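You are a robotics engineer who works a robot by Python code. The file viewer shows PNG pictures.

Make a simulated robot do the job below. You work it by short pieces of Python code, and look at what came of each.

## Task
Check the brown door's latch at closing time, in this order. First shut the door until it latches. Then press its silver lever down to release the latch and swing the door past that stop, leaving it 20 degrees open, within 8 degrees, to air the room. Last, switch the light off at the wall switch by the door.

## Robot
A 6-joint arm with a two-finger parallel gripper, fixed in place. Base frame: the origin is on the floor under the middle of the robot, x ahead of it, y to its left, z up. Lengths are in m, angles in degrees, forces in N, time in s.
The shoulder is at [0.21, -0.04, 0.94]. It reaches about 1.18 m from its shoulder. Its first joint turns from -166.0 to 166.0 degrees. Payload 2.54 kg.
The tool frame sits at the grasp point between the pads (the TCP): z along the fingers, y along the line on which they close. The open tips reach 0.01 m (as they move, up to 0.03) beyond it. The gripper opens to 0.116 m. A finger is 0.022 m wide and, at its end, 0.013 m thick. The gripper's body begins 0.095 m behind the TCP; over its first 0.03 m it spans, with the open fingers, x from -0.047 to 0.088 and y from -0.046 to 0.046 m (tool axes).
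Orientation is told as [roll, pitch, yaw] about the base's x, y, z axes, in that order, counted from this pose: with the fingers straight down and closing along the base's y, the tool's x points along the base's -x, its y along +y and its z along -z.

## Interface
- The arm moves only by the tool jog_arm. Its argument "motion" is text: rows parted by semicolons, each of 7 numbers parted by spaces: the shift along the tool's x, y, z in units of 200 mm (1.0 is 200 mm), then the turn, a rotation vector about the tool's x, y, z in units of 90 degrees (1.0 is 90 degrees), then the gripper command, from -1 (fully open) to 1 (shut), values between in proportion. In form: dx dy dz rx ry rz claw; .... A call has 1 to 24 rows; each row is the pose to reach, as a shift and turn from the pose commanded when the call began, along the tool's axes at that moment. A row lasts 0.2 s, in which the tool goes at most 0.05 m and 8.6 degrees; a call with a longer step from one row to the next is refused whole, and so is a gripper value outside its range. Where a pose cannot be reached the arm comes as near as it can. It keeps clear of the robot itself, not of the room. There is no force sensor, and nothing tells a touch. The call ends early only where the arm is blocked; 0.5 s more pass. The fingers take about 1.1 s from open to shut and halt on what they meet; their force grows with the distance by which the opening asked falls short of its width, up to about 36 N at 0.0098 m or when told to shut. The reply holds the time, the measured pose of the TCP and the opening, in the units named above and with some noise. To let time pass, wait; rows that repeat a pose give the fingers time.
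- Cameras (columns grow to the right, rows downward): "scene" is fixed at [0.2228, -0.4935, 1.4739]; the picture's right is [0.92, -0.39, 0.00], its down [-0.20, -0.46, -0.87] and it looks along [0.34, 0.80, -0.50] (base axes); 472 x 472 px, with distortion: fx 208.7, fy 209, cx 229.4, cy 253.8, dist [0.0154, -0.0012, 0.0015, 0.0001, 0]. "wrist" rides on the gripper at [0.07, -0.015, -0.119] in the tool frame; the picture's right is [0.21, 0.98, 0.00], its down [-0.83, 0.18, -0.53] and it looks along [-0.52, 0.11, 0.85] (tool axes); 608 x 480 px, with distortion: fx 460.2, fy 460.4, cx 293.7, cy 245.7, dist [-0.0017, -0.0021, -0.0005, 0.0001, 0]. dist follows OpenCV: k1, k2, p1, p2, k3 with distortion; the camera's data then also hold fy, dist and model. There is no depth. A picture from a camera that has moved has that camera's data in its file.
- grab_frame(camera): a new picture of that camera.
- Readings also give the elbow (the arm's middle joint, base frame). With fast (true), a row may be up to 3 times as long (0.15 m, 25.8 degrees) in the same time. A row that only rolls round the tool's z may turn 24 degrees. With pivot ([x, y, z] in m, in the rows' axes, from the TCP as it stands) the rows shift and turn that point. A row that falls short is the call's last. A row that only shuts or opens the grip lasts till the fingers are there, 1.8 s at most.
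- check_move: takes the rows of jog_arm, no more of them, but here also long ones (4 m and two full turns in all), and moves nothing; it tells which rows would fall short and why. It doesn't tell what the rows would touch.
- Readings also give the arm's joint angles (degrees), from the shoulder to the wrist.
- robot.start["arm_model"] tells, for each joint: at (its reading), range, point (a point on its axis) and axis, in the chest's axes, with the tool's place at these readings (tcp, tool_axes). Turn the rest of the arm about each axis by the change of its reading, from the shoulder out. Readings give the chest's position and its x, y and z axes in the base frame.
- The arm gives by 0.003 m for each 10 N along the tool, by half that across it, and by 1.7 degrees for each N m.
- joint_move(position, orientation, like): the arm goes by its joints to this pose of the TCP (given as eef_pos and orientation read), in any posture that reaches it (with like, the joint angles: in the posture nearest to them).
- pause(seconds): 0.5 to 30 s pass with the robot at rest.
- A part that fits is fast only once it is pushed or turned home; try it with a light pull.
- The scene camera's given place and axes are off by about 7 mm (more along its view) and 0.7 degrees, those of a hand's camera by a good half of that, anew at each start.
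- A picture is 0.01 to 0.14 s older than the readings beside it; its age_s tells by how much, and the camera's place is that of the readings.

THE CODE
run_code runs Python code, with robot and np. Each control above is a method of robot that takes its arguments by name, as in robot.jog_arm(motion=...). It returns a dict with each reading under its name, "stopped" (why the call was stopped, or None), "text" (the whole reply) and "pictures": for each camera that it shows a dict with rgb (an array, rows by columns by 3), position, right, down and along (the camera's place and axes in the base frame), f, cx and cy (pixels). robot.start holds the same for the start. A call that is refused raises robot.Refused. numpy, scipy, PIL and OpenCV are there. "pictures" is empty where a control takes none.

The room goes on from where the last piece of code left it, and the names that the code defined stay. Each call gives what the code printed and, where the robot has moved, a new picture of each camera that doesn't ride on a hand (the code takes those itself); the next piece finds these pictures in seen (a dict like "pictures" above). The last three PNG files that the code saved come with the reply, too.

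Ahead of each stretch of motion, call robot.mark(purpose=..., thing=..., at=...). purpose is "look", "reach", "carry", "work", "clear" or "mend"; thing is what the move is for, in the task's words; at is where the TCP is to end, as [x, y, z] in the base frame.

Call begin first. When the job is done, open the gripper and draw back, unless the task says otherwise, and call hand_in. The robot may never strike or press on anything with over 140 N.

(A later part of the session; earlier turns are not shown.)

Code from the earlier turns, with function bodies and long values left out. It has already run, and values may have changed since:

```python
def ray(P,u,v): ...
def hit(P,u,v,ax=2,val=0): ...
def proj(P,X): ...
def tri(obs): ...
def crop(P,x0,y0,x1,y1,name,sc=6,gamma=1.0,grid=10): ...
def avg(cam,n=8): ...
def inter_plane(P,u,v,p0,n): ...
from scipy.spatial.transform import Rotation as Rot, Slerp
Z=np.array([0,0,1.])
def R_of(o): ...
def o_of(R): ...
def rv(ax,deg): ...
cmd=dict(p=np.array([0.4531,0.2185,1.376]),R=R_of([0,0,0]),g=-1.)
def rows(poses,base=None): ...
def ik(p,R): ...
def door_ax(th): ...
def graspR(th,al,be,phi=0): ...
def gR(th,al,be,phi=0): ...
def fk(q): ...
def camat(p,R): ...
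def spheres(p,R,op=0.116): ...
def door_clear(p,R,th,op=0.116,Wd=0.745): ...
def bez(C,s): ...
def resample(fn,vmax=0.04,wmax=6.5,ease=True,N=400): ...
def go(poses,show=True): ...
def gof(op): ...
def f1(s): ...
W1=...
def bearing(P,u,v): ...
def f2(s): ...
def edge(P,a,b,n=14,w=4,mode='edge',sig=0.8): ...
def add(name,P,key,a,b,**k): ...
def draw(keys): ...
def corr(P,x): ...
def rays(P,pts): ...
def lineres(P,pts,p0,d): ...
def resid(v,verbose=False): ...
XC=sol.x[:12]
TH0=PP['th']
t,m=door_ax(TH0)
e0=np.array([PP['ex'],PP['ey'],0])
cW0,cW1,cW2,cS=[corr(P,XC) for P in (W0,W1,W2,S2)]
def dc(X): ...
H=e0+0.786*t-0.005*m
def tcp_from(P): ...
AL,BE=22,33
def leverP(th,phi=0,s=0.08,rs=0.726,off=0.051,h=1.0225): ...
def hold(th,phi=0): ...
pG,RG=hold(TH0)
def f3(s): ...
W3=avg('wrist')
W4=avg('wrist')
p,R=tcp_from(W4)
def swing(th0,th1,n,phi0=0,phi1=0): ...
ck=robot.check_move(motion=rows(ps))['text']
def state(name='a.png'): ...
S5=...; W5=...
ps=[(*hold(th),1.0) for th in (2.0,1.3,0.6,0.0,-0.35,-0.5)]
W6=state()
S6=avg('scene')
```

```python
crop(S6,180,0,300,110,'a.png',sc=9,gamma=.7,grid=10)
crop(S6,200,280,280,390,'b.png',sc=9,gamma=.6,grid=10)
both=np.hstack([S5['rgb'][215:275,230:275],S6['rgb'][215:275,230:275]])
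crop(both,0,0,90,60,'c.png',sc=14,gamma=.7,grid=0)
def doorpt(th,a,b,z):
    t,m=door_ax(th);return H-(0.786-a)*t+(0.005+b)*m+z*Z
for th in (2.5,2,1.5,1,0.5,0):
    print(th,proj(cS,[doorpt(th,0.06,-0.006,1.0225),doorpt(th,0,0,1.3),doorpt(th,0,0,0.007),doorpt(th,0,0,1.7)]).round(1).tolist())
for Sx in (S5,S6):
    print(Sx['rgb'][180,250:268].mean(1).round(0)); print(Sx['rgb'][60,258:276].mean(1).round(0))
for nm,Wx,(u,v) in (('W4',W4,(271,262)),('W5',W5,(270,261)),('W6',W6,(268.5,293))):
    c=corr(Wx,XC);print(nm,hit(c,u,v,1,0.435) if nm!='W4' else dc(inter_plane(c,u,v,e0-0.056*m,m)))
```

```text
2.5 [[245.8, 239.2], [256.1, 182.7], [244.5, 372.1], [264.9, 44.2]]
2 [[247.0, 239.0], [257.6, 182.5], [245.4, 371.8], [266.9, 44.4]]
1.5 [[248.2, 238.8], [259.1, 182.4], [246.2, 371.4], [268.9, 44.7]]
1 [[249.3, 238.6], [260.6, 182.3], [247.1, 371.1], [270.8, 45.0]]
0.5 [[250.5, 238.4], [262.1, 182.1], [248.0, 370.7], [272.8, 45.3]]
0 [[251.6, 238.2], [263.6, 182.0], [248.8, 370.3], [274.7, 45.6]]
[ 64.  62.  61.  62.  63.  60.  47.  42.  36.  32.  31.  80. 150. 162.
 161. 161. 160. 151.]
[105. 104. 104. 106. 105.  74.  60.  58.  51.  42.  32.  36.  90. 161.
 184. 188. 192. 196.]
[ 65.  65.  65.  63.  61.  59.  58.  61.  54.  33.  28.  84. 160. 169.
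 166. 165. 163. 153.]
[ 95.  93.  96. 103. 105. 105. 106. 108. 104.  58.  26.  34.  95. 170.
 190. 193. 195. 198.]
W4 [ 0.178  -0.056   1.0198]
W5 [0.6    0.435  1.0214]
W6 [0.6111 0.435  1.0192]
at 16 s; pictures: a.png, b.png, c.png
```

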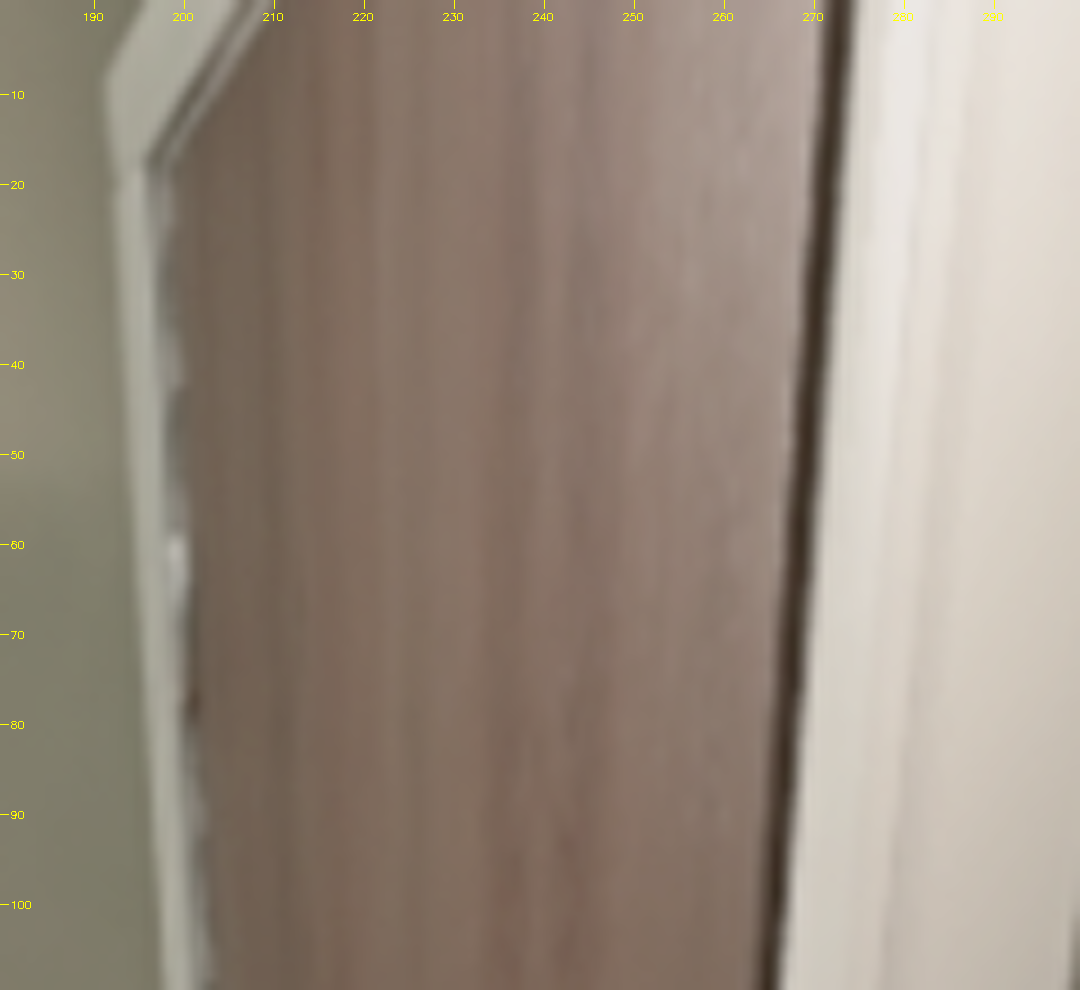

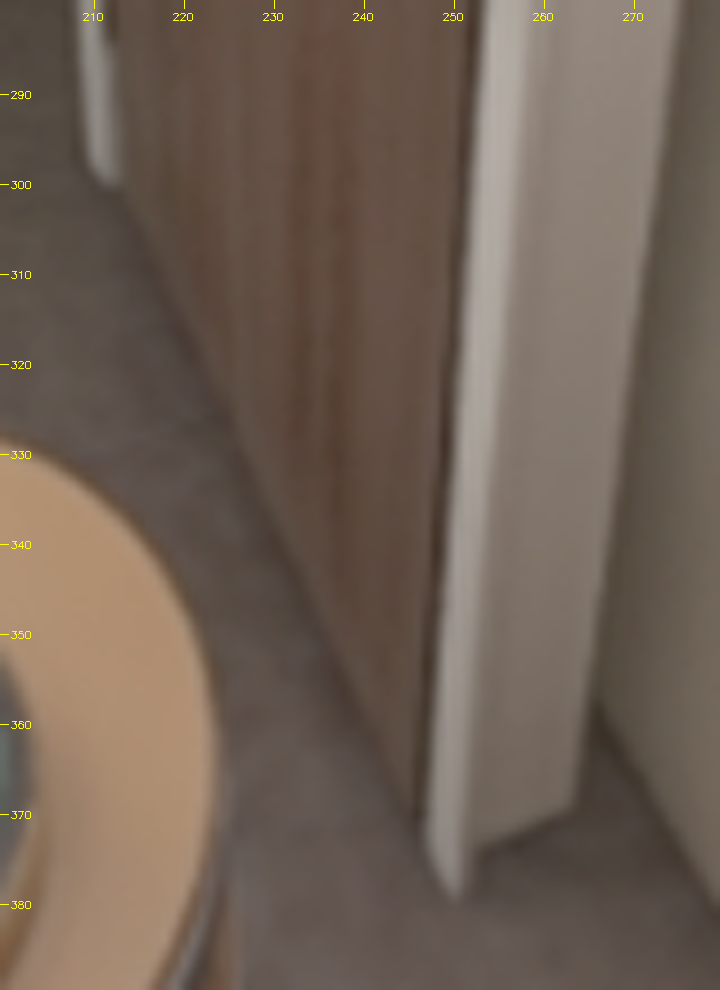

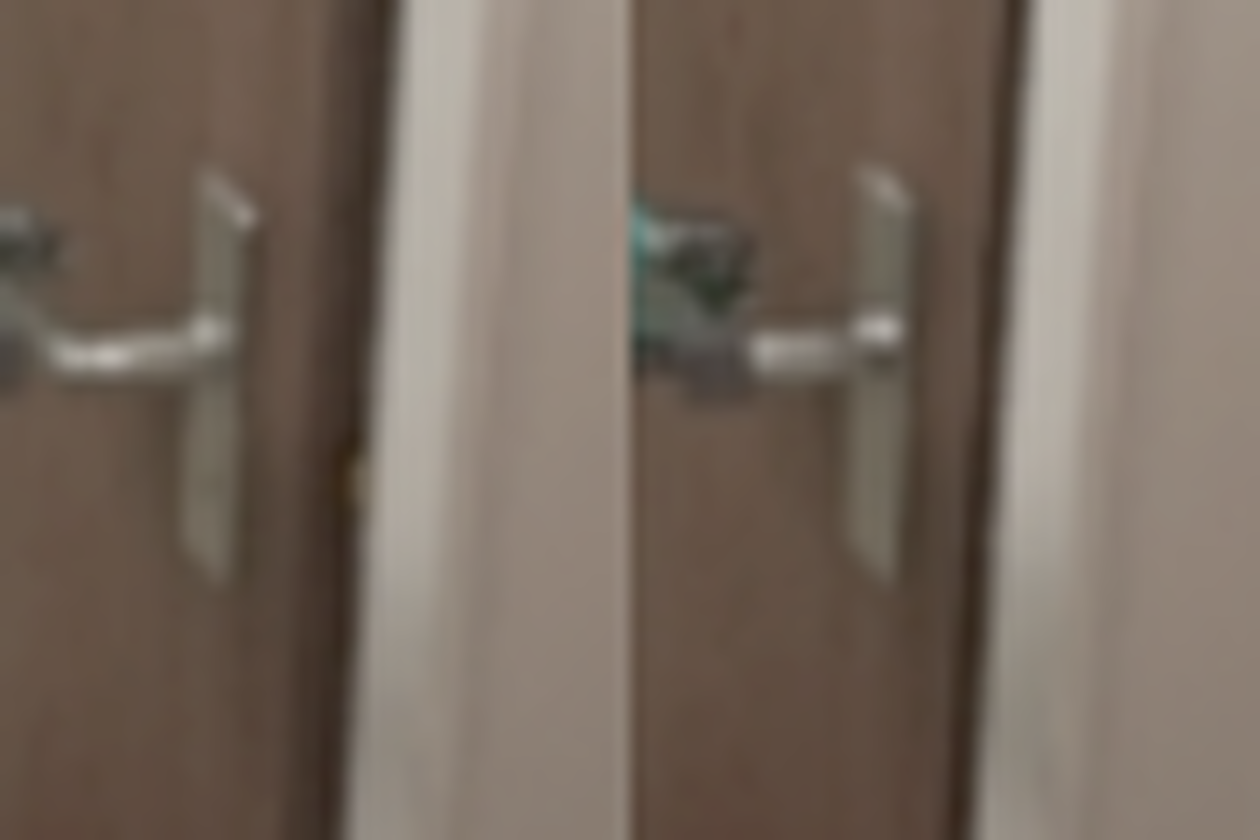

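```python
def dcth(X,th):
    t,m=door_ax(th);return np.array([(X-H)@t+0.786,(X-H)@m-0.005,X[2]])
for nm,Wx,th,pts in (('W3',W3,TH0,[(352,40),(335,110),(288,205),(278,262)]),('W4',W4,TH0,[(352,40),(333,110),(283,205),(271,262)]),('W5',W5,2.45,[(354,40),(336,110),(283,205),(270,261)]),('W6',W6,1.55,[(349,130),(334,180),(281,255),(268.5,293)])):
    c=corr(Wx,XC);t_,m_=door_ax(th)
    print(nm,[dcth(inter_plane(c,u,v,H-0.051*m_,m_),th).round(4).tolist() for u,v in pts])
p6,R6=tcp_from(W6)
print('tcp in door',dcth(p6,1.55),'before',dcth(tcp_from(W5)[0],2.45),dcth(tcp_from(W4)[0],TH0))
tips=[p6+R6@[sx*.011,sy*0.016,0.03] for sx in(-1,1) for sy in (-1,1)];print([dcth(x,1.55)[1].round(4) for x in tips])
crop(W1,130,50,190,110,'a.png',sc=14,gamma=.7,grid=10)
```

```text
W3 [[0.0693, -0.056, 1.0224], [0.0885, -0.056, 1.0201], [0.1313, -0.056, 1.023], [0.1811, -0.056, 1.018]]
W4 [[0.0678, -0.056, 1.0234], [0.0867, -0.056, 1.0213], [0.1289, -0.056, 1.0243], [0.178, -0.056, 1.0198]]
W5 [[0.0683, -0.056, 1.0246], [0.0873, -0.056, 1.022], [0.1299, -0.056, 1.0253], [0.1789, -0.056, 1.021]]
W6 [[0.0671, -0.056, 1.0241], [0.0848, -0.056, 1.0212], [0.1288, -0.056, 1.0239], [0.174, -0.056, 1.0201]]
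tcp in door [ 0.1346 -0.045   1.0196] before [ 0.1383 -0.0589  1.0246] [ 0.1372 -0.0589  1.0236]
[np.float64(-0.0225), np.float64(-0.0342), np.float64(-0.0105), np.float64(-0.0222)]
at 16 s; pictures: a.png
```

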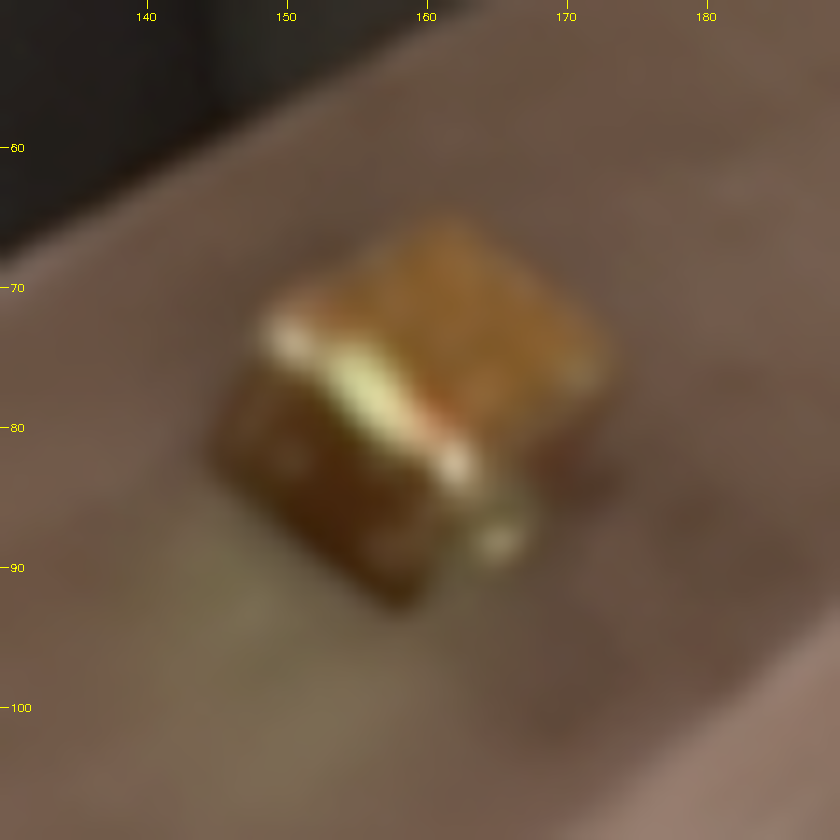

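```python
for u,v in [(55,113),(42,103),(30,95)]: print('neck',dc(hit(cW1,u,v,2,1.0235)))
print('plate',dcth(inter_plane(cS,247.3,238.3,H-0.001*door_ax(1.55)[1],door_ax(1.55)[1]),1.55))
OFF=np.array([0.001,0,0.002])
SP_A,SP_Z=0.060,1.0235
REL=np.array([0.1355,-0.045,1.0196])
def hold(th,phi=0):
    t,m=door_ax(th); sp=doorpt(th,SP_A,0,SP_Z); p=doorpt(th,*REL)
    return sp+rv(m,-phi)@(p-sp)-OFF, gR(th,AL,BE,phi)
print(hold(1.55)[0],cmd['p'])
ps=[(*hold(th,phi),1.0) for th,phi in ((1.5,2),(1.5,7),(1.45,13),(1.4,19),(1.35,24),(1.3,27))]
robot.mark(purpose='work',thing='turn the silver lever down so the bolt clears the frame and the door can shut',at=[float(x) for x in ps[-1][0].round(3)])
r=go(ps)
W7=state();S7=avg('scene');crop(S7,190,190,290,290,'b.png',sc=9,gamma=.8,grid=10)
def edge_th(Sx):
    out=[]
    for v in (40,80,120,160):
        row=Sx['rgb'][v-2:v+3].mean((0,2)); us=[proj(cS,doorpt(1.5,0,0,z))[0] for z in np.linspace(1,1.9,30)]
        u0=int(np.interp(v,[u[1] for u in us][::-1],[u[0] for u in us][::-1]))
        out.append(row[u0-5:u0+7].round(0))
    return np.array(out)
print(edge_th(S6));print(edge_th(S7))
```

```text
neck [0.0627 0.0666 1.0235]
neck [0.0624 0.0773 1.0235]
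neck [0.0631 0.0868 1.0235]
plate [ 0.0686 -0.006   1.0213]
[0.6189 0.3917 1.0176] [0.6283 0.3917 1.0221]
time_s: 17.7
eef_pos: [0.6199, 0.3825, 0.9882]
orientation: [-56.9, 11.9, 119.9]
opening: 0.015
joint angles: [-57.5, 1.8, 0.0, 132.1, -42.5, 46.3, -51.1]
elbow: [0.2215, -0.0288, 1.3845]
joints allow a turn about the tool's z of: [220.0, -120.0]
chest position: [0.2105, 0.0012, 0.9399]
chest axes: [[1.0, 0.0, -0.0004], [0.0, 1.0, -0.0006], [0.0004, 0.0006, 1.0]]
stopped None err mm [-1.6281  1.0337  4.4512] rot [-0.6385  0.2619  0.071 ]
avg err mm [-1.7519  1.131   4.7245] rot [-0.4992  0.1854  0.127 ] p [0.6198 0.3826 0.9885]
[[114. 115. 118. 117.  87.  42.  29.  62. 137. 186. 194. 201.]
 [ 89.  90.  92.  91.  73.  42.  29.  65. 139. 182. 187. 187.]
 [ 73.  72.  75.  81.  71.  42.  24.  70. 155. 179. 179. 177.]
 [ 62.  62.  63.  67.  65.  40.  30.  63. 130. 169. 171. 169.]]
[[114. 114. 117. 117.  92.  45.  28.  62. 137. 186. 194. 201.]
 [ 89.  90.  92.  92.  76.  44.  30.  65. 139. 182. 188. 187.]
 [ 73.  72.  75.  80.  71.  43.  24.  70. 155. 179. 180. 177.]
 [ 63.  62.  64.  67.  66.  41.  30.  64. 130. 169. 171. 169.]]
at 18 s; pictures: scene, a.png, b.png
```

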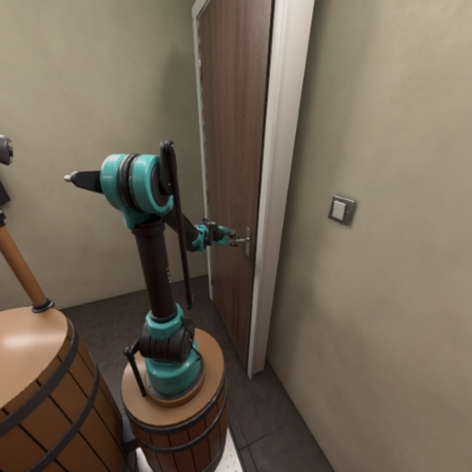

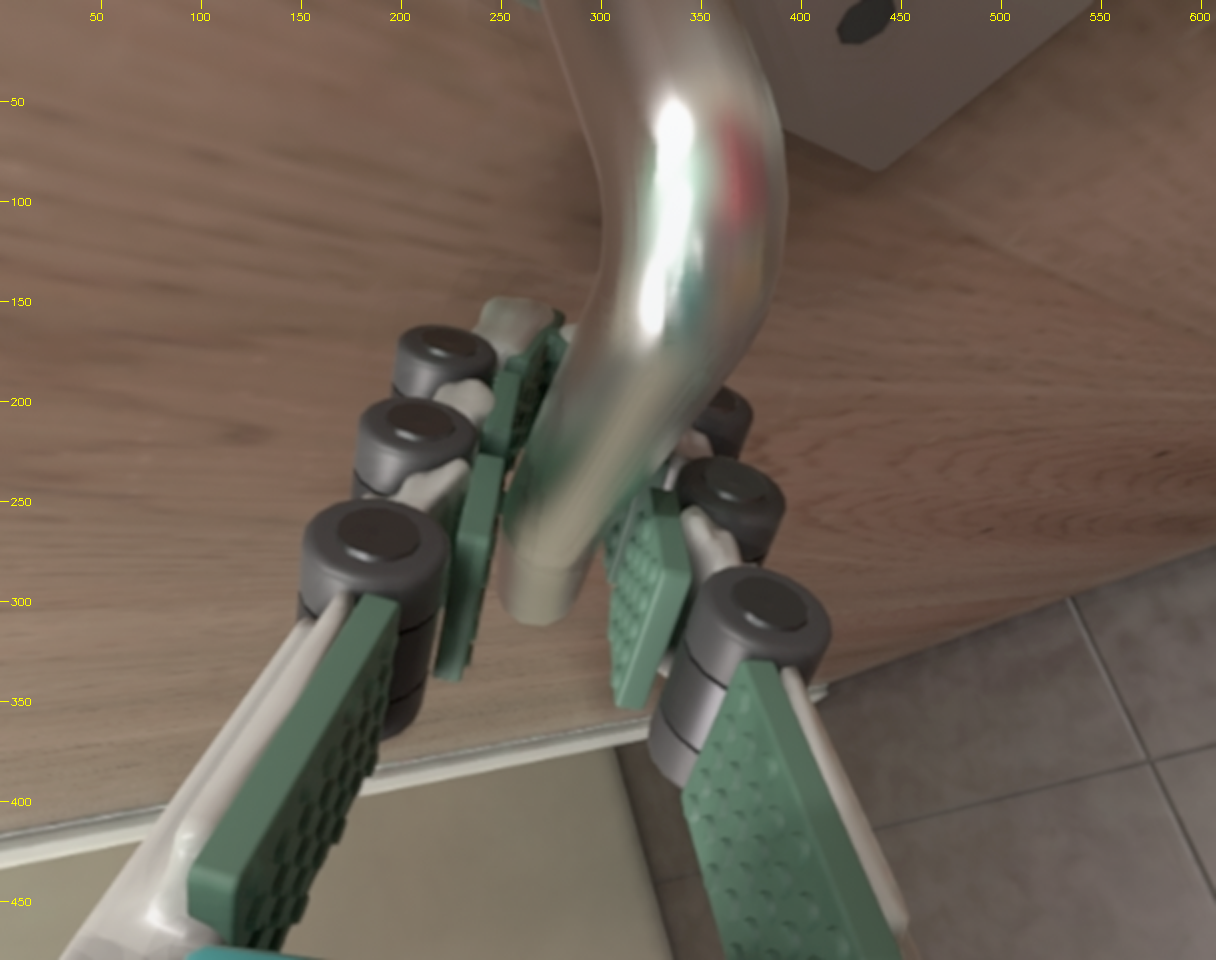

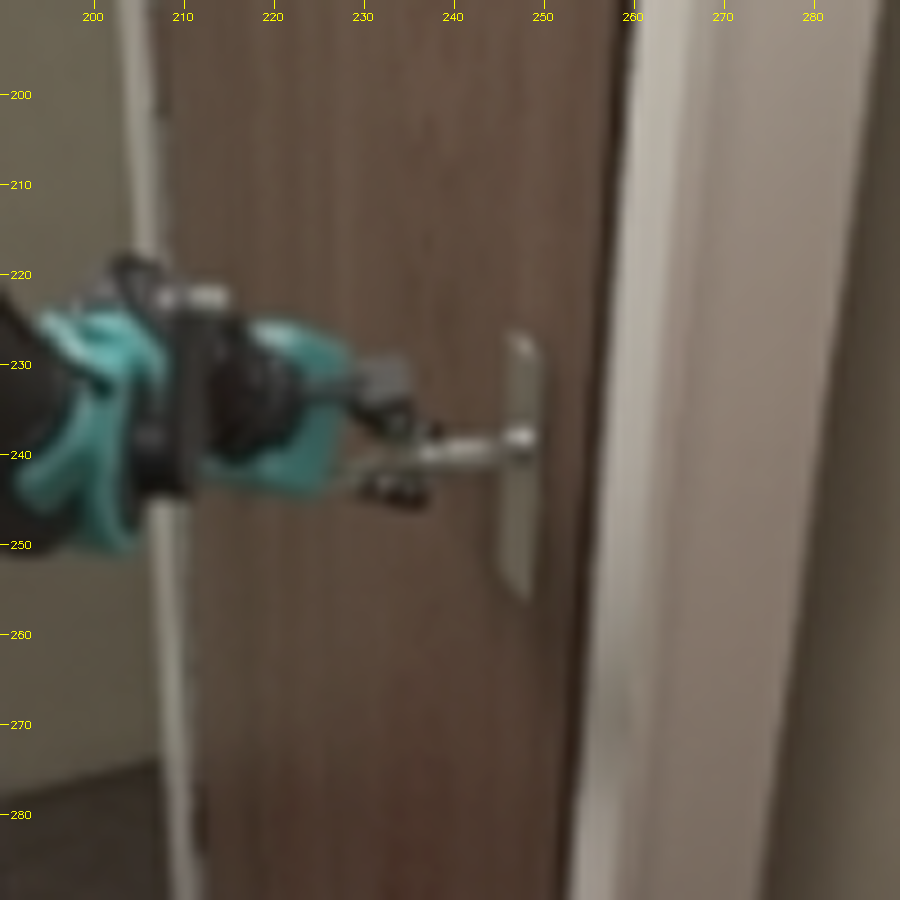

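```python
SP_A=0.062
ps=[(*hold(th,phi),1.0) for th,phi in ((1.3,30),(1.2,34),(1.1,37))]
robot.mark(purpose='work',thing='turn the silver lever down so the bolt clears the frame and the door can shut',at=[float(x) for x in ps[-1][0].round(3)])
r=go(ps)
W8=state();S8=avg('scene')
print(edge_th(S8))
def lever_phi(Wx,th,tip):
    c=corr(Wx,XC);t_,m_=door_ax(th);X=dcth(inter_plane(c,*tip,H-0.051*m_,m_),th)
    return X,np.degrees(np.arctan2(SP_Z-X[2],X[0]-SP_A))-1.7
print(lever_phi(W7,1.53,(269,299)))
```

```text
time_s: 18.6
eef_pos: [0.6243, 0.3752, 0.9798]
orientation: [-51.5, 20.0, 121.8]
opening: 0.015
joint angles: [-58.1, 3.4, 0.0, 131.5, -42.7, 52.5, -58.4]
elbow: [0.2236, -0.0154, 1.3818]
joints allow a turn about the tool's z of: [230.0, -110.0]
chest position: [0.2106, 0.0015, 0.9399]
chest axes: [[1.0, 0.0, -0.0005], [0.0, 1.0, -0.0009], [0.0005, 0.0009, 1.0]]
stopped None err mm [0.607  1.068  5.6481] rot [-0.2549  0.3867  0.2288]
avg err mm [0.9427 1.3314 4.2292] rot [-0.2461  0.2183  0.3735] p [0.6246 0.3755 0.9784]
[[114. 115. 116. 119. 121. 101.  46.  61. 141. 189. 195. 202.]
 [ 90.  89.  90.  92.  93.  84.  42.  65. 143. 185. 189. 187.]
 [ 74.  72.  72.  75.  80.  68.  35.  71. 161. 182. 180. 177.]
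 [ 64.  62.  63.  64.  67.  65.  38.  64. 134. 172. 172. 169.]]
(array([ 0.1653, -0.056 ,  0.9688]), np.float64(26.202913894397206))
at 19 s; pictures: scene, a.png
```

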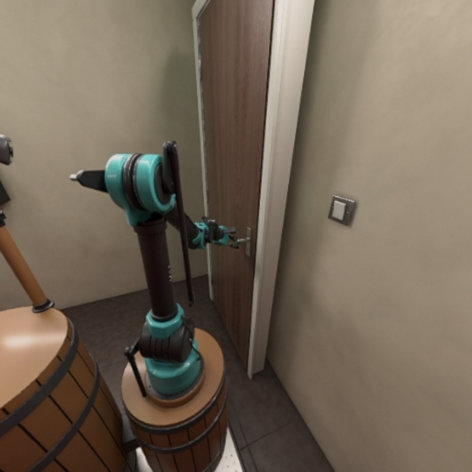

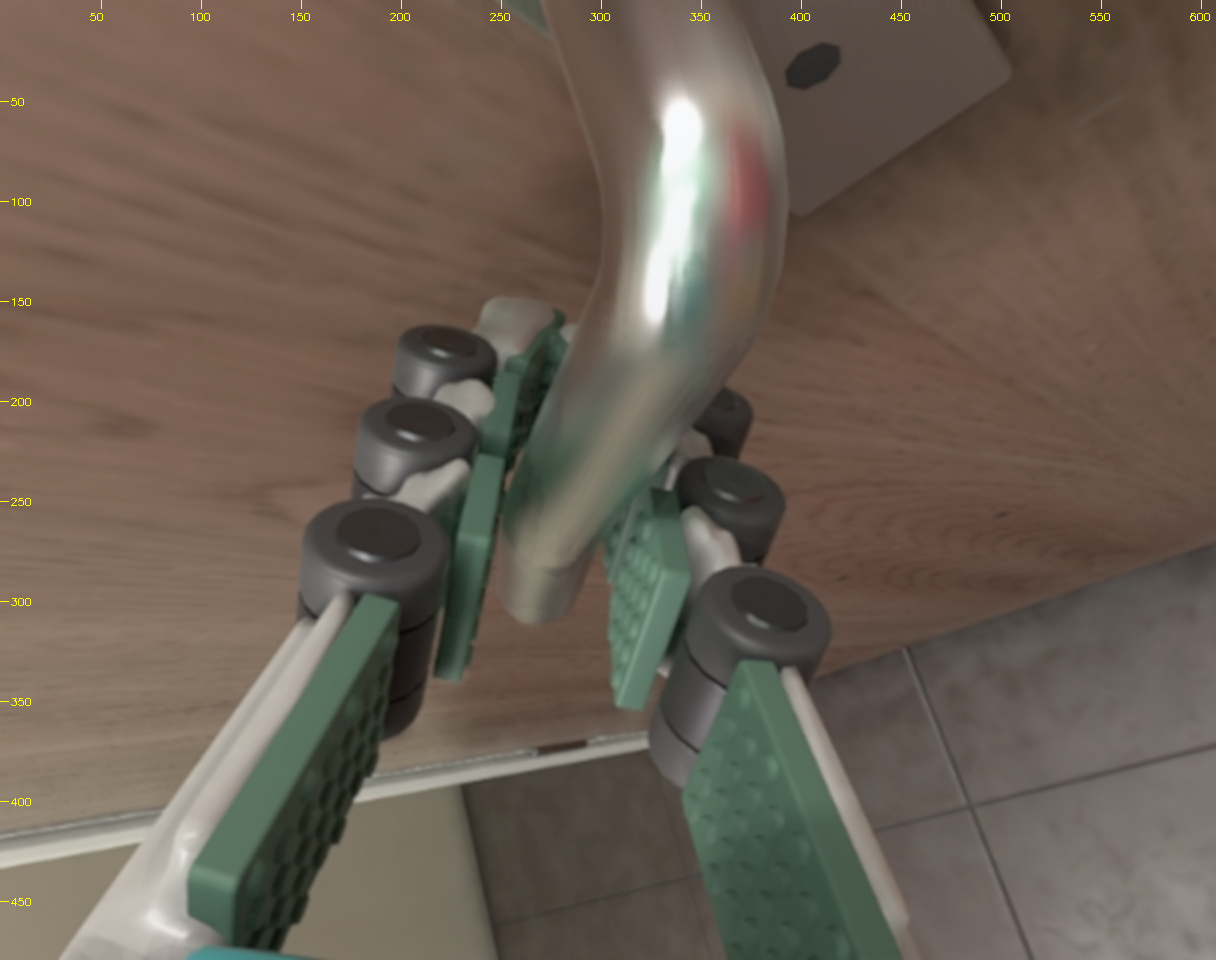

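```python
ps=[(*hold(th,37),1.0) for th in (0.7,0.25,-0.1,-0.3)]
robot.mark(purpose='work',thing='shut the brown door',at=[float(x) for x in ps[-1][0].round(3)])
r=go(ps)
W9=state();S9=avg('scene');crop(S9,190,190,290,290,'b.png',sc=9,gamma=.8,grid=10)
print(edge_th(S9))
def th_from(Wx,phi):
    p,R=tcp_from(Wx);ths=np.linspace(-1,40,4101);return ths[np.argmin([abs((p-hold(x,phi)[0]-OFF)@door_ax(x)[1]) for x in ths])]
print(th_from(W7,26),th_from(W8,36),th_from(W9,36))
```

```text
time_s: 19.7
eef_pos: [0.6367, 0.375, 0.9787]
orientation: [-51.9, 20.3, 123.4]
opening: 0.015
joint angles: [-56.0, 3.8, 0.0, 131.6, -40.8, 50.1, -61.7]
elbow: [0.2281, -0.0158, 1.383]
joints allow a turn about the tool's z of: [230.0, -110.0]
chest position: [0.2103, 0.0015, 0.94]
chest axes: [[1.0, 0.0001, -0.0002], [-0.0001, 1.0, -0.0009], [0.0002, 0.0009, 1.0]]
stopped None err mm [-3.2991  1.9593  4.5481] rot [-0.311  -0.0989  0.5654]
avg err mm [-3.3722  2.2855  6.2315] rot [-0.3407 -0.0378  0.4552] p [0.6366 0.3753 0.9804]
[[113. 114. 116. 119. 120. 121. 120. 128. 168. 192. 195. 202.]
 [ 92.  92.  90.  91.  90.  89.  88. 105. 157. 188. 189. 187.]
 [ 74.  74.  73.  74.  74.  70.  66.  95. 169. 185. 181. 177.]
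 [ 64.  64.  64.  63.  61.  59.  60.  84. 143. 174. 172. 169.]]
1.54 1.1099999999999999 0.08000000000000007
at 20 s; pictures: scene, a.png, b.png
```

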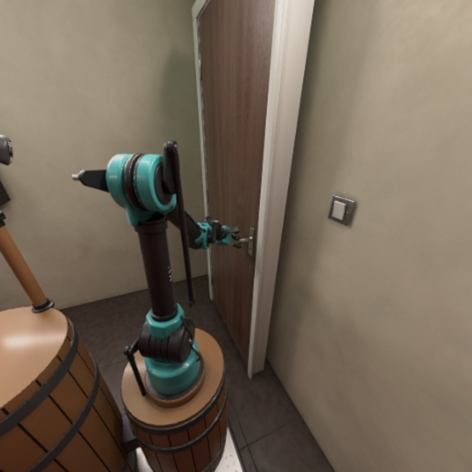

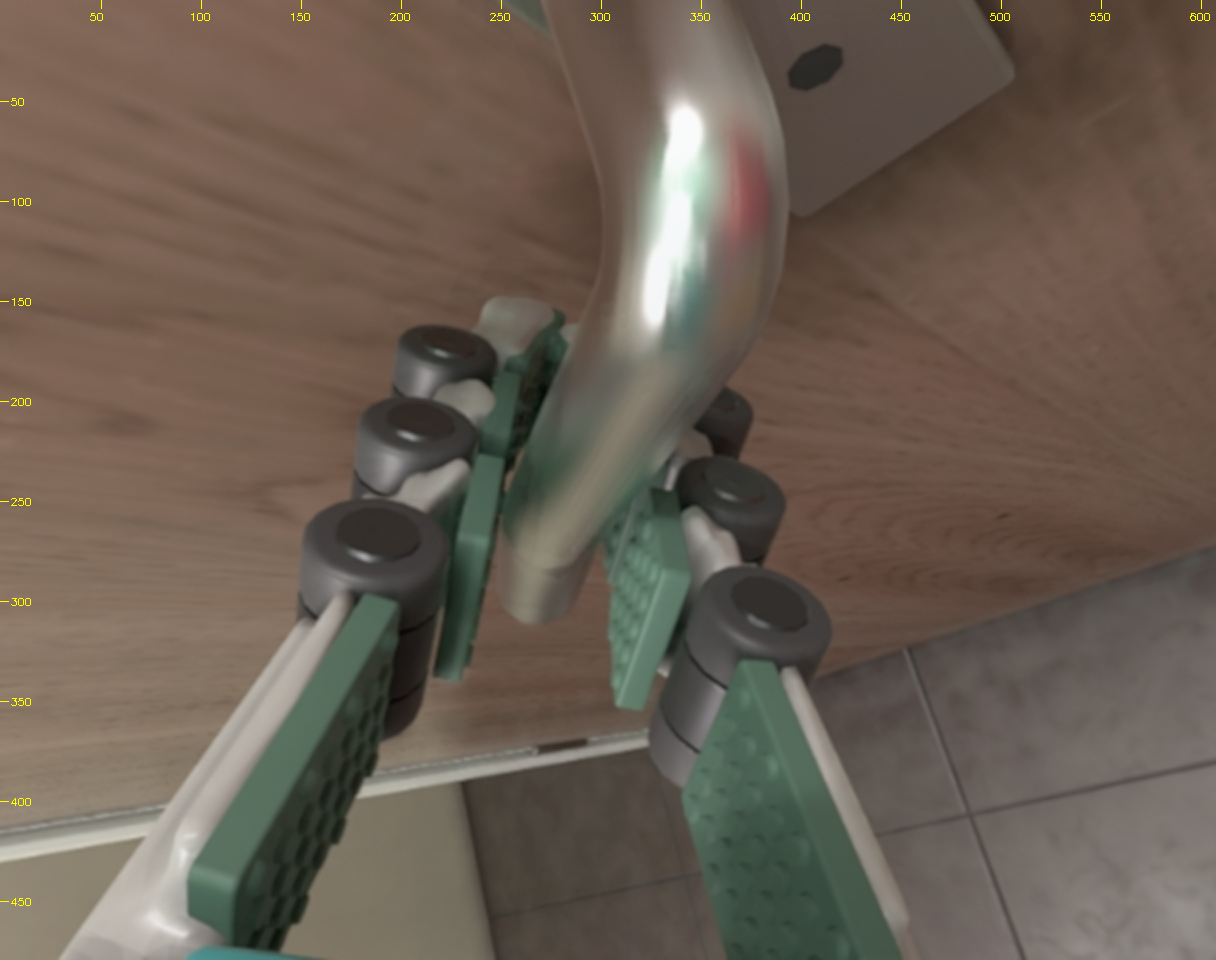

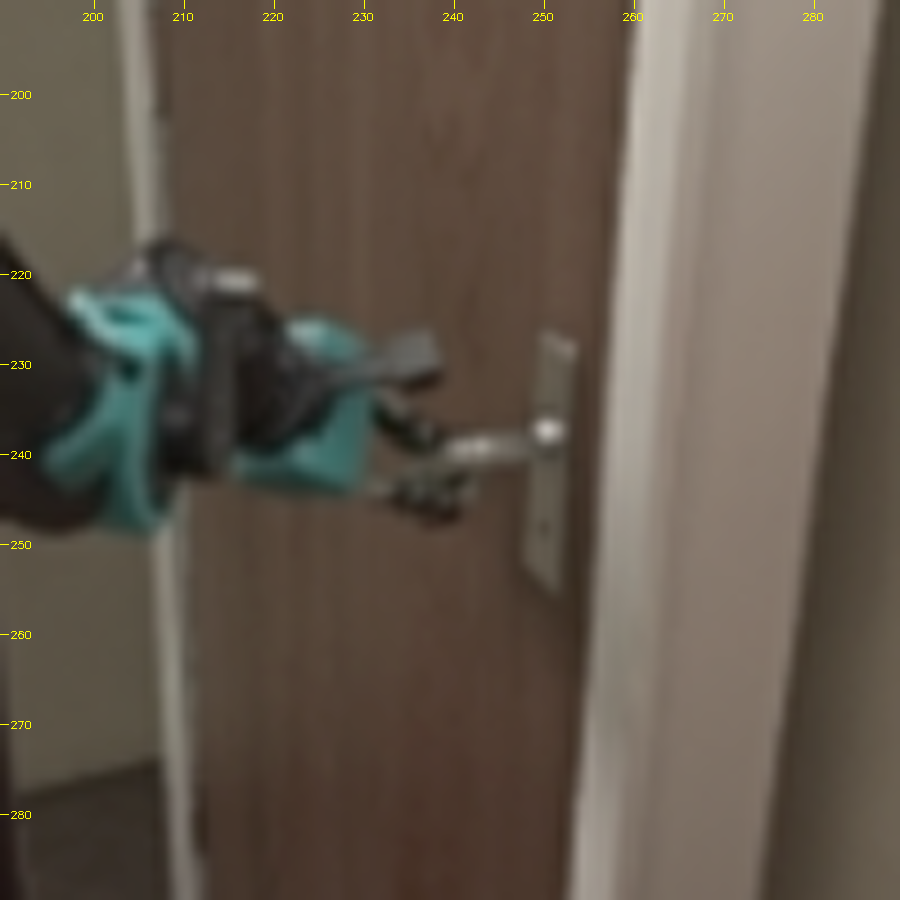

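```python
ps=[(*hold(-0.2,phi),1.0) for phi in (33,26,18,10,4,0.5,0)]
robot.mark(purpose='work',thing='let the silver lever up so the shut door latches',at=[float(x) for x in ps[-1][0].round(3)])
r=go(ps)
W10=state();S10=avg('scene')
print(edge_th(S10),th_from(W10,0),lever_phi(W10,0.08,(269,296)))
```

```text
time_s: 21.2
eef_pos: [0.6385, 0.3889, 1.0183]
orientation: [-70.9, -10.9, 121.5]
opening: 0.015
joint angles: [-51.2, 0.9, 0.0, 136.7, -39.1, 24.3, -36.7]
elbow: [0.2137, -0.0329, 1.3852]
joints allow a turn about the tool's z of: [210.0, -130.0]
chest position: [0.2108, 0.0012, 0.9399]
chest axes: [[1.0, 0.0, -0.0005], [0.0, 1.0, -0.0007], [0.0005, 0.0007, 1.0]]
stopped None err mm [-0.2737 -1.3527  0.7   ] rot [-0.9395 -0.135   0.322 ]
avg err mm [-1.6587 -2.0885  1.6103] rot [-0.7196 -0.3105  0.3821] p [0.6371 0.3882 1.0192]
[[113. 115. 116. 119. 120. 120. 120. 128. 168. 193. 195. 202.]
 [ 92.  91.  90.  91.  90.  89.  88. 105. 157. 188. 189. 187.]
 [ 74.  74.  74.  75.  74.  70.  66.  95. 169. 185. 181. 177.]
 [ 65.  65.  64.  63.  61.  59.  60.  84. 143. 174. 172. 169.]] 0.030000000000000027 (array([ 0.1704, -0.056 ,  1.0203]), np.float64(0.014373350167891097))
at 21 s; pictures: scene, a.png
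```

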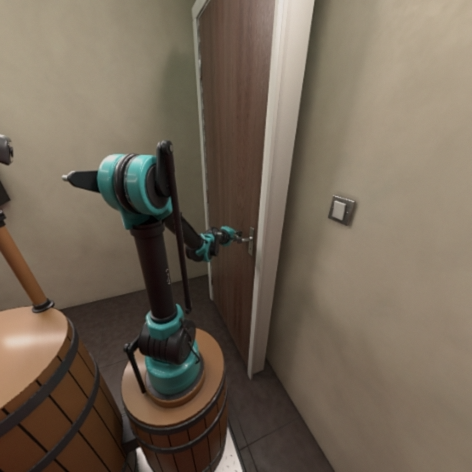

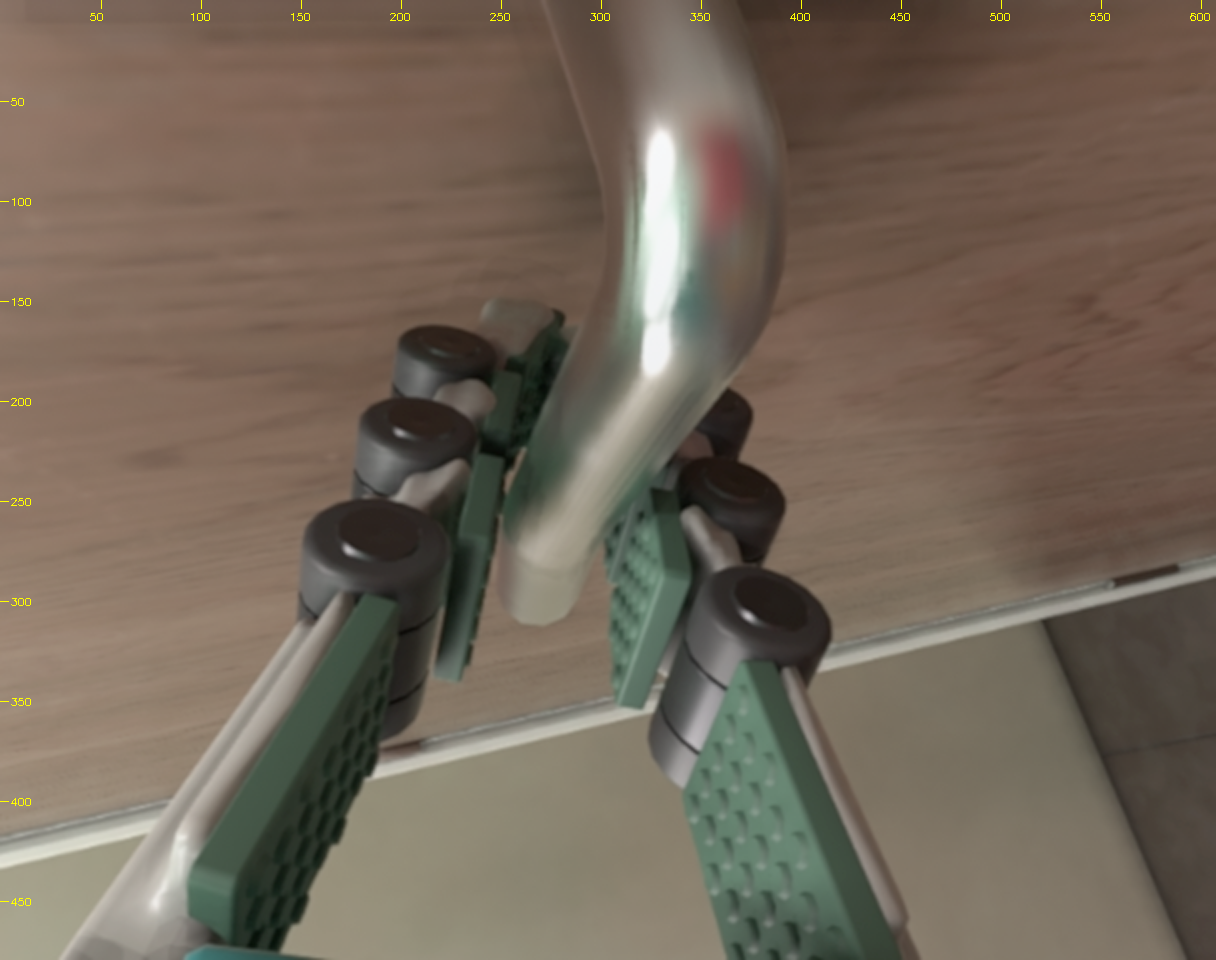

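```python
ps=[(*hold(th,0),1.0) for th in (0.1,0.4,0.65)]
robot.mark(purpose='work',thing="check the brown door's latch with a light pull",at=[float(x) for x in ps[-1][0].round(3)])
r=go(ps)
W11=state();S11=avg('scene')
print(edge_th(S11),th_from(W11,0))
both=np.hstack([S[ 'rgb'][215:265,235:265] for S in (S8,S10,S11)]);crop(both,0,0,90,50,'b.png',sc=14,gamma=.7,grid=0)
```

```text
time_s: 22.0
eef_pos: [0.6357, 0.3888, 1.0189]
orientation: [-70.8, -11.2, 120.5]
opening: 0.0152
joint angles: [-52.0, 0.8, 0.0, 136.5, -41.7, 25.5, -33.6]
elbow: [0.2134, -0.0353, 1.3845]
joints allow a turn about the tool's z of: [200.0, -140.0]
chest position: [0.2112, 0.0004, 0.9386]
chest axes: [[1.0, -0.0003, -0.0013], [0.0003, 1.0, -0.0002], [0.0013, 0.0002, 1.0]]
stopped None err mm [ 6.5742 -2.084   1.3   ] rot [-0.7325  0.1165  0.1928]
avg err mm [ 5.9433 -1.7634  1.8888] rot [-0.6713  0.065   0.2579] p [0.6351 0.3891 1.0195]
[[113. 114. 116. 119. 120. 120. 120. 129. 169. 193. 195. 202.]
 [ 92.  90.  90.  91.  90.  89.  89. 104. 157. 189. 189. 187.]
 [ 74.  74.  75.  75.  71.  70.  67.  95. 169. 185. 181. 177.]
 [ 65.  63.  63.  63.  61.  60.  59.  85. 143. 175. 172. 169.]] 0.20999999999999996
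at 22 s; pictures: scene, a.png, b.png
```

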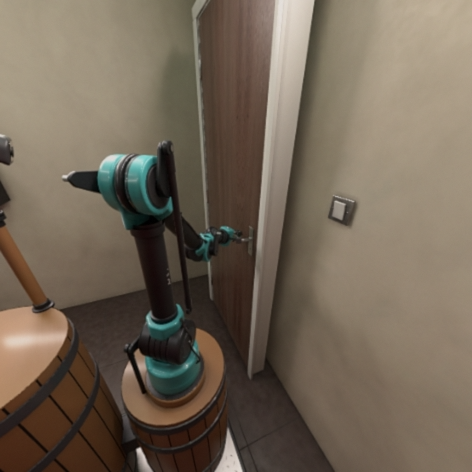

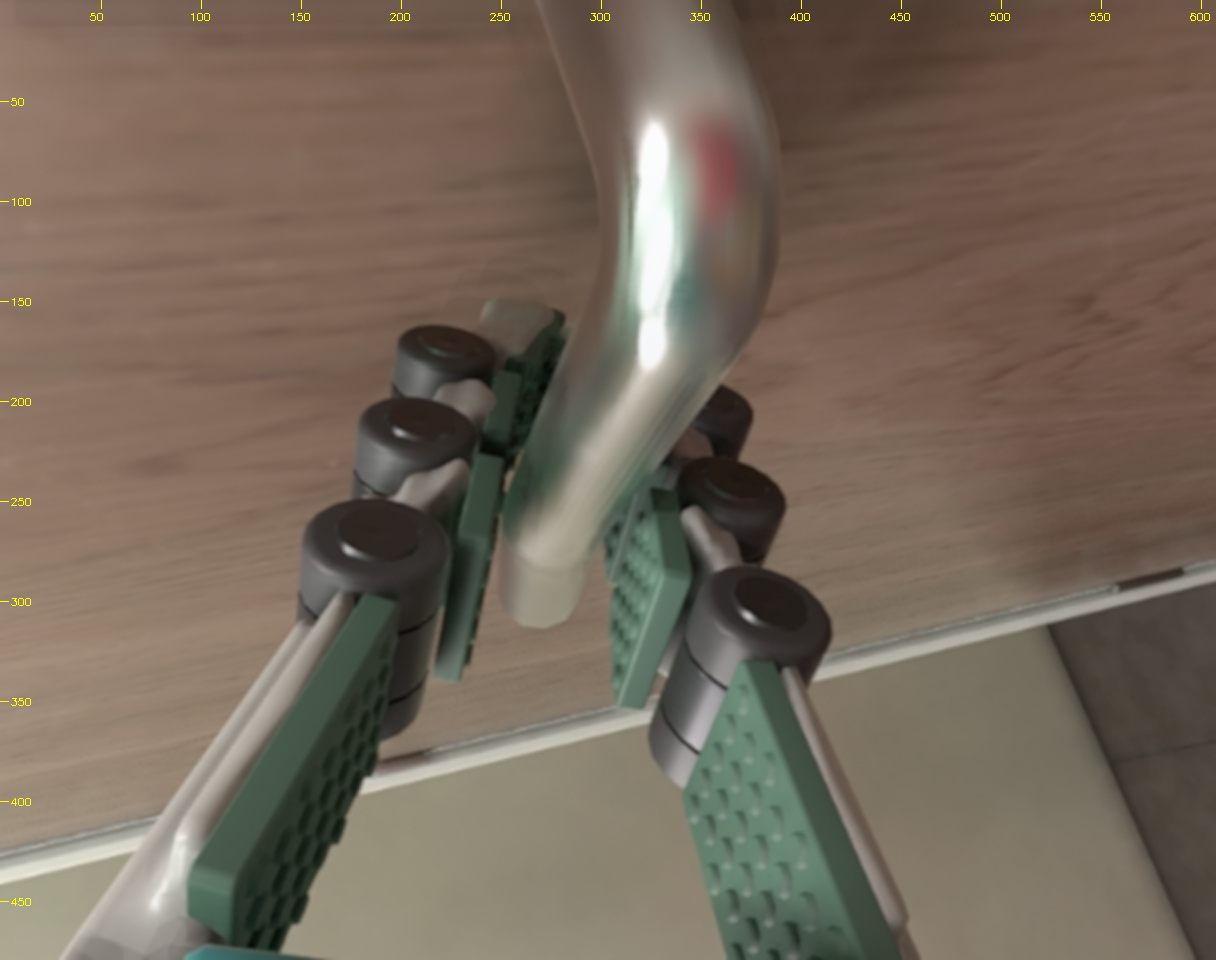

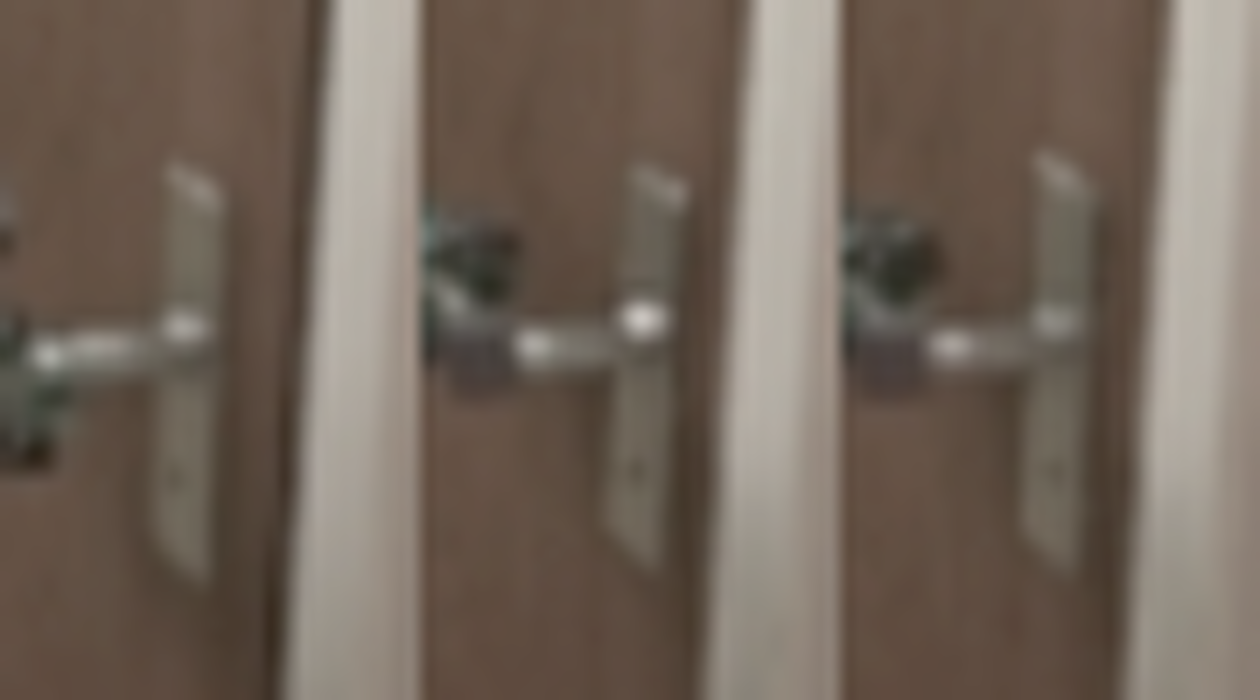

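```python
ps=[(*hold(th,phi),1.0) for th,phi in ((0.15,0),(0.1,5),(0.1,13),(0.1,21),(0.1,29),(0.1,35),(0.1,38),(0.2,38),(0.8,38),(1.8,38),(3.0,38))]
robot.mark(purpose='work',thing='press the silver lever down and swing the door past the latch',at=[float(x) for x in ps[-1][0].round(3)])
r=go(ps)
W12=state();print(th_from(W12,37))
```

```text
time_s: 24.6
eef_pos: [0.6017, 0.3763, 0.9776]
orientation: [-51.1, 21.2, 120.0]
opening: 0.0149
joint angles: [-61.6, 3.2, 0.0, 131.5, -45.7, 57.1, -54.4]
elbow: [0.2185, -0.0184, 1.3862]
joints allow a turn about the tool's z of: [220.0, -110.0]
chest position: [0.2108, -0.0004, 0.9397]
chest axes: [[1.0, 0.0, -0.0004], [0.0, 1.0, -0.0005], [0.0004, 0.0005, 1.0]]
stopped None err mm [0.1281 0.8843 4.4244] rot [-0.4703  0.0721  0.1829]
avg err mm [2.1336 2.0306 6.0203] rot [-0.3655  0.0372  0.1792] p [0.6037 0.3774 0.9792]
2.91
at 25 s; pictures: scene, a.png
```

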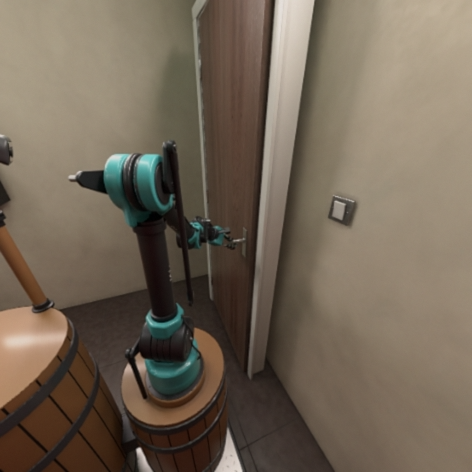

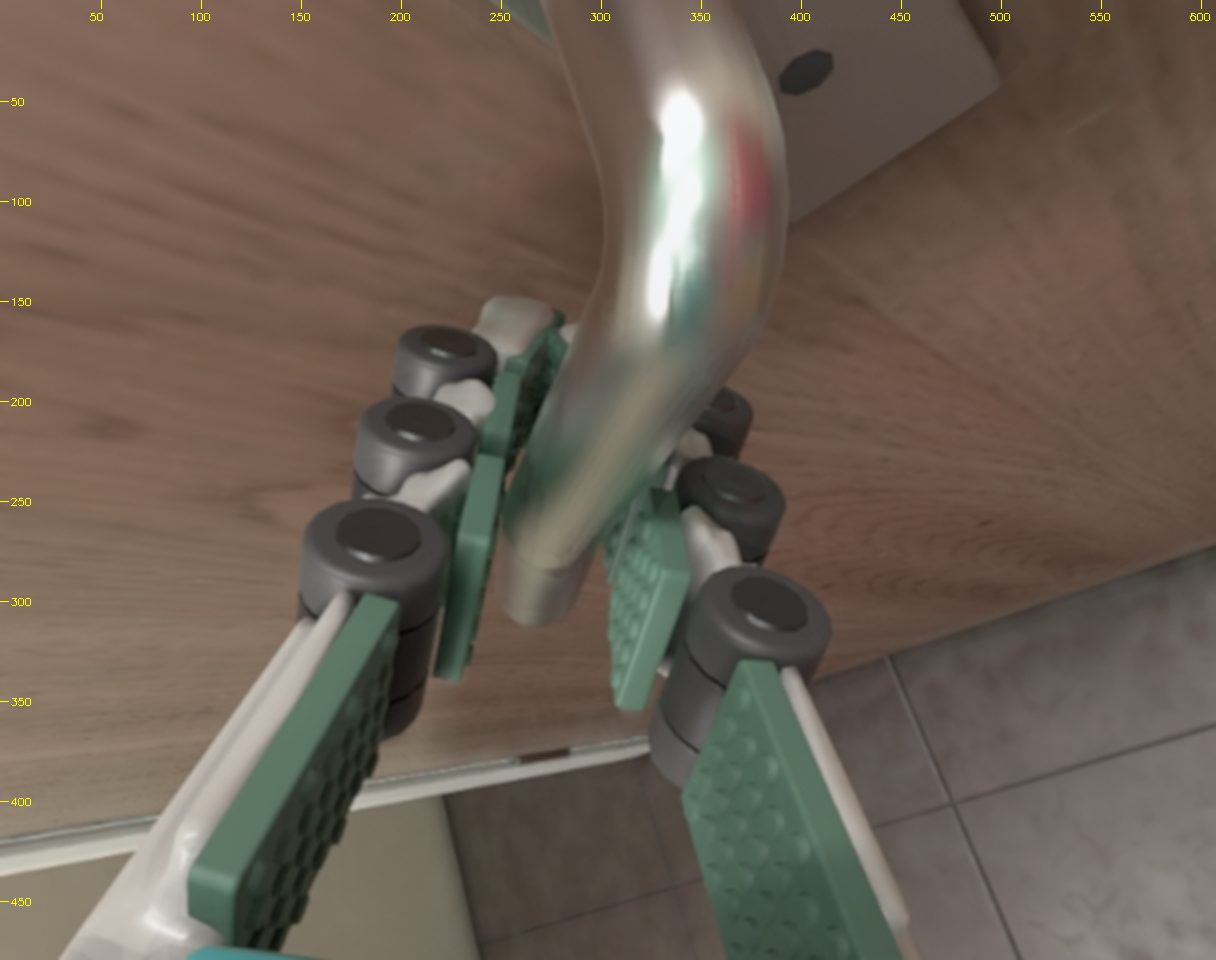

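```python
ps=swing(3.0,20.0,11,38,0)
ck=robot.check_move(motion=rows(ps))['text'];print(ck)
if 'every row' in ck:
    robot.mark(purpose='work',thing='swing the brown door to 20 degrees open',at=[float(x) for x in ps[-1][0].round(3)])
    r=go(ps)
    W13=state();print(th_from(W13,0),lever_phi(W13,20,(269,299)))
    S13=avg('scene');crop(S13,315,185,365,235,'b.png',sc=18,gamma=.8,grid=5)
```

```text
every row is in reach
time_s: 27.1
eef_pos: [0.415, 0.4419, 1.0188]
orientation: [-71.0, -10.9, 101.2]
opening: 0.0149
joint angles: [-92.7, 6.3, 0.0, 136.2, -71.0, 78.3, 7.7]
elbow: [0.2074, 0.0083, 1.3844]
joints allow a turn about the tool's z of: [160.0, -180.0]
chest position: [0.2109, -0.0002, 0.9396]
chest axes: [[1.0, 0.0, -0.0005], [0.0, 1.0, -0.0008], [0.0005, 0.0008, 1.0]]
stopped None err mm [-1.4309 -1.3992  1.2   ] rot [-0.9093  0.1023  0.2023]
avg err mm [-0.8502 -2.0926  1.5438] rot [-0.7906 -0.0086  0.2492] p [0.4156 0.4412 1.0191]
20.09 (array([ 0.1796, -0.056 ,  1.0184]), np.float64(0.8020820664655519))
at 27 s; pictures: scene, a.png, b.png
```

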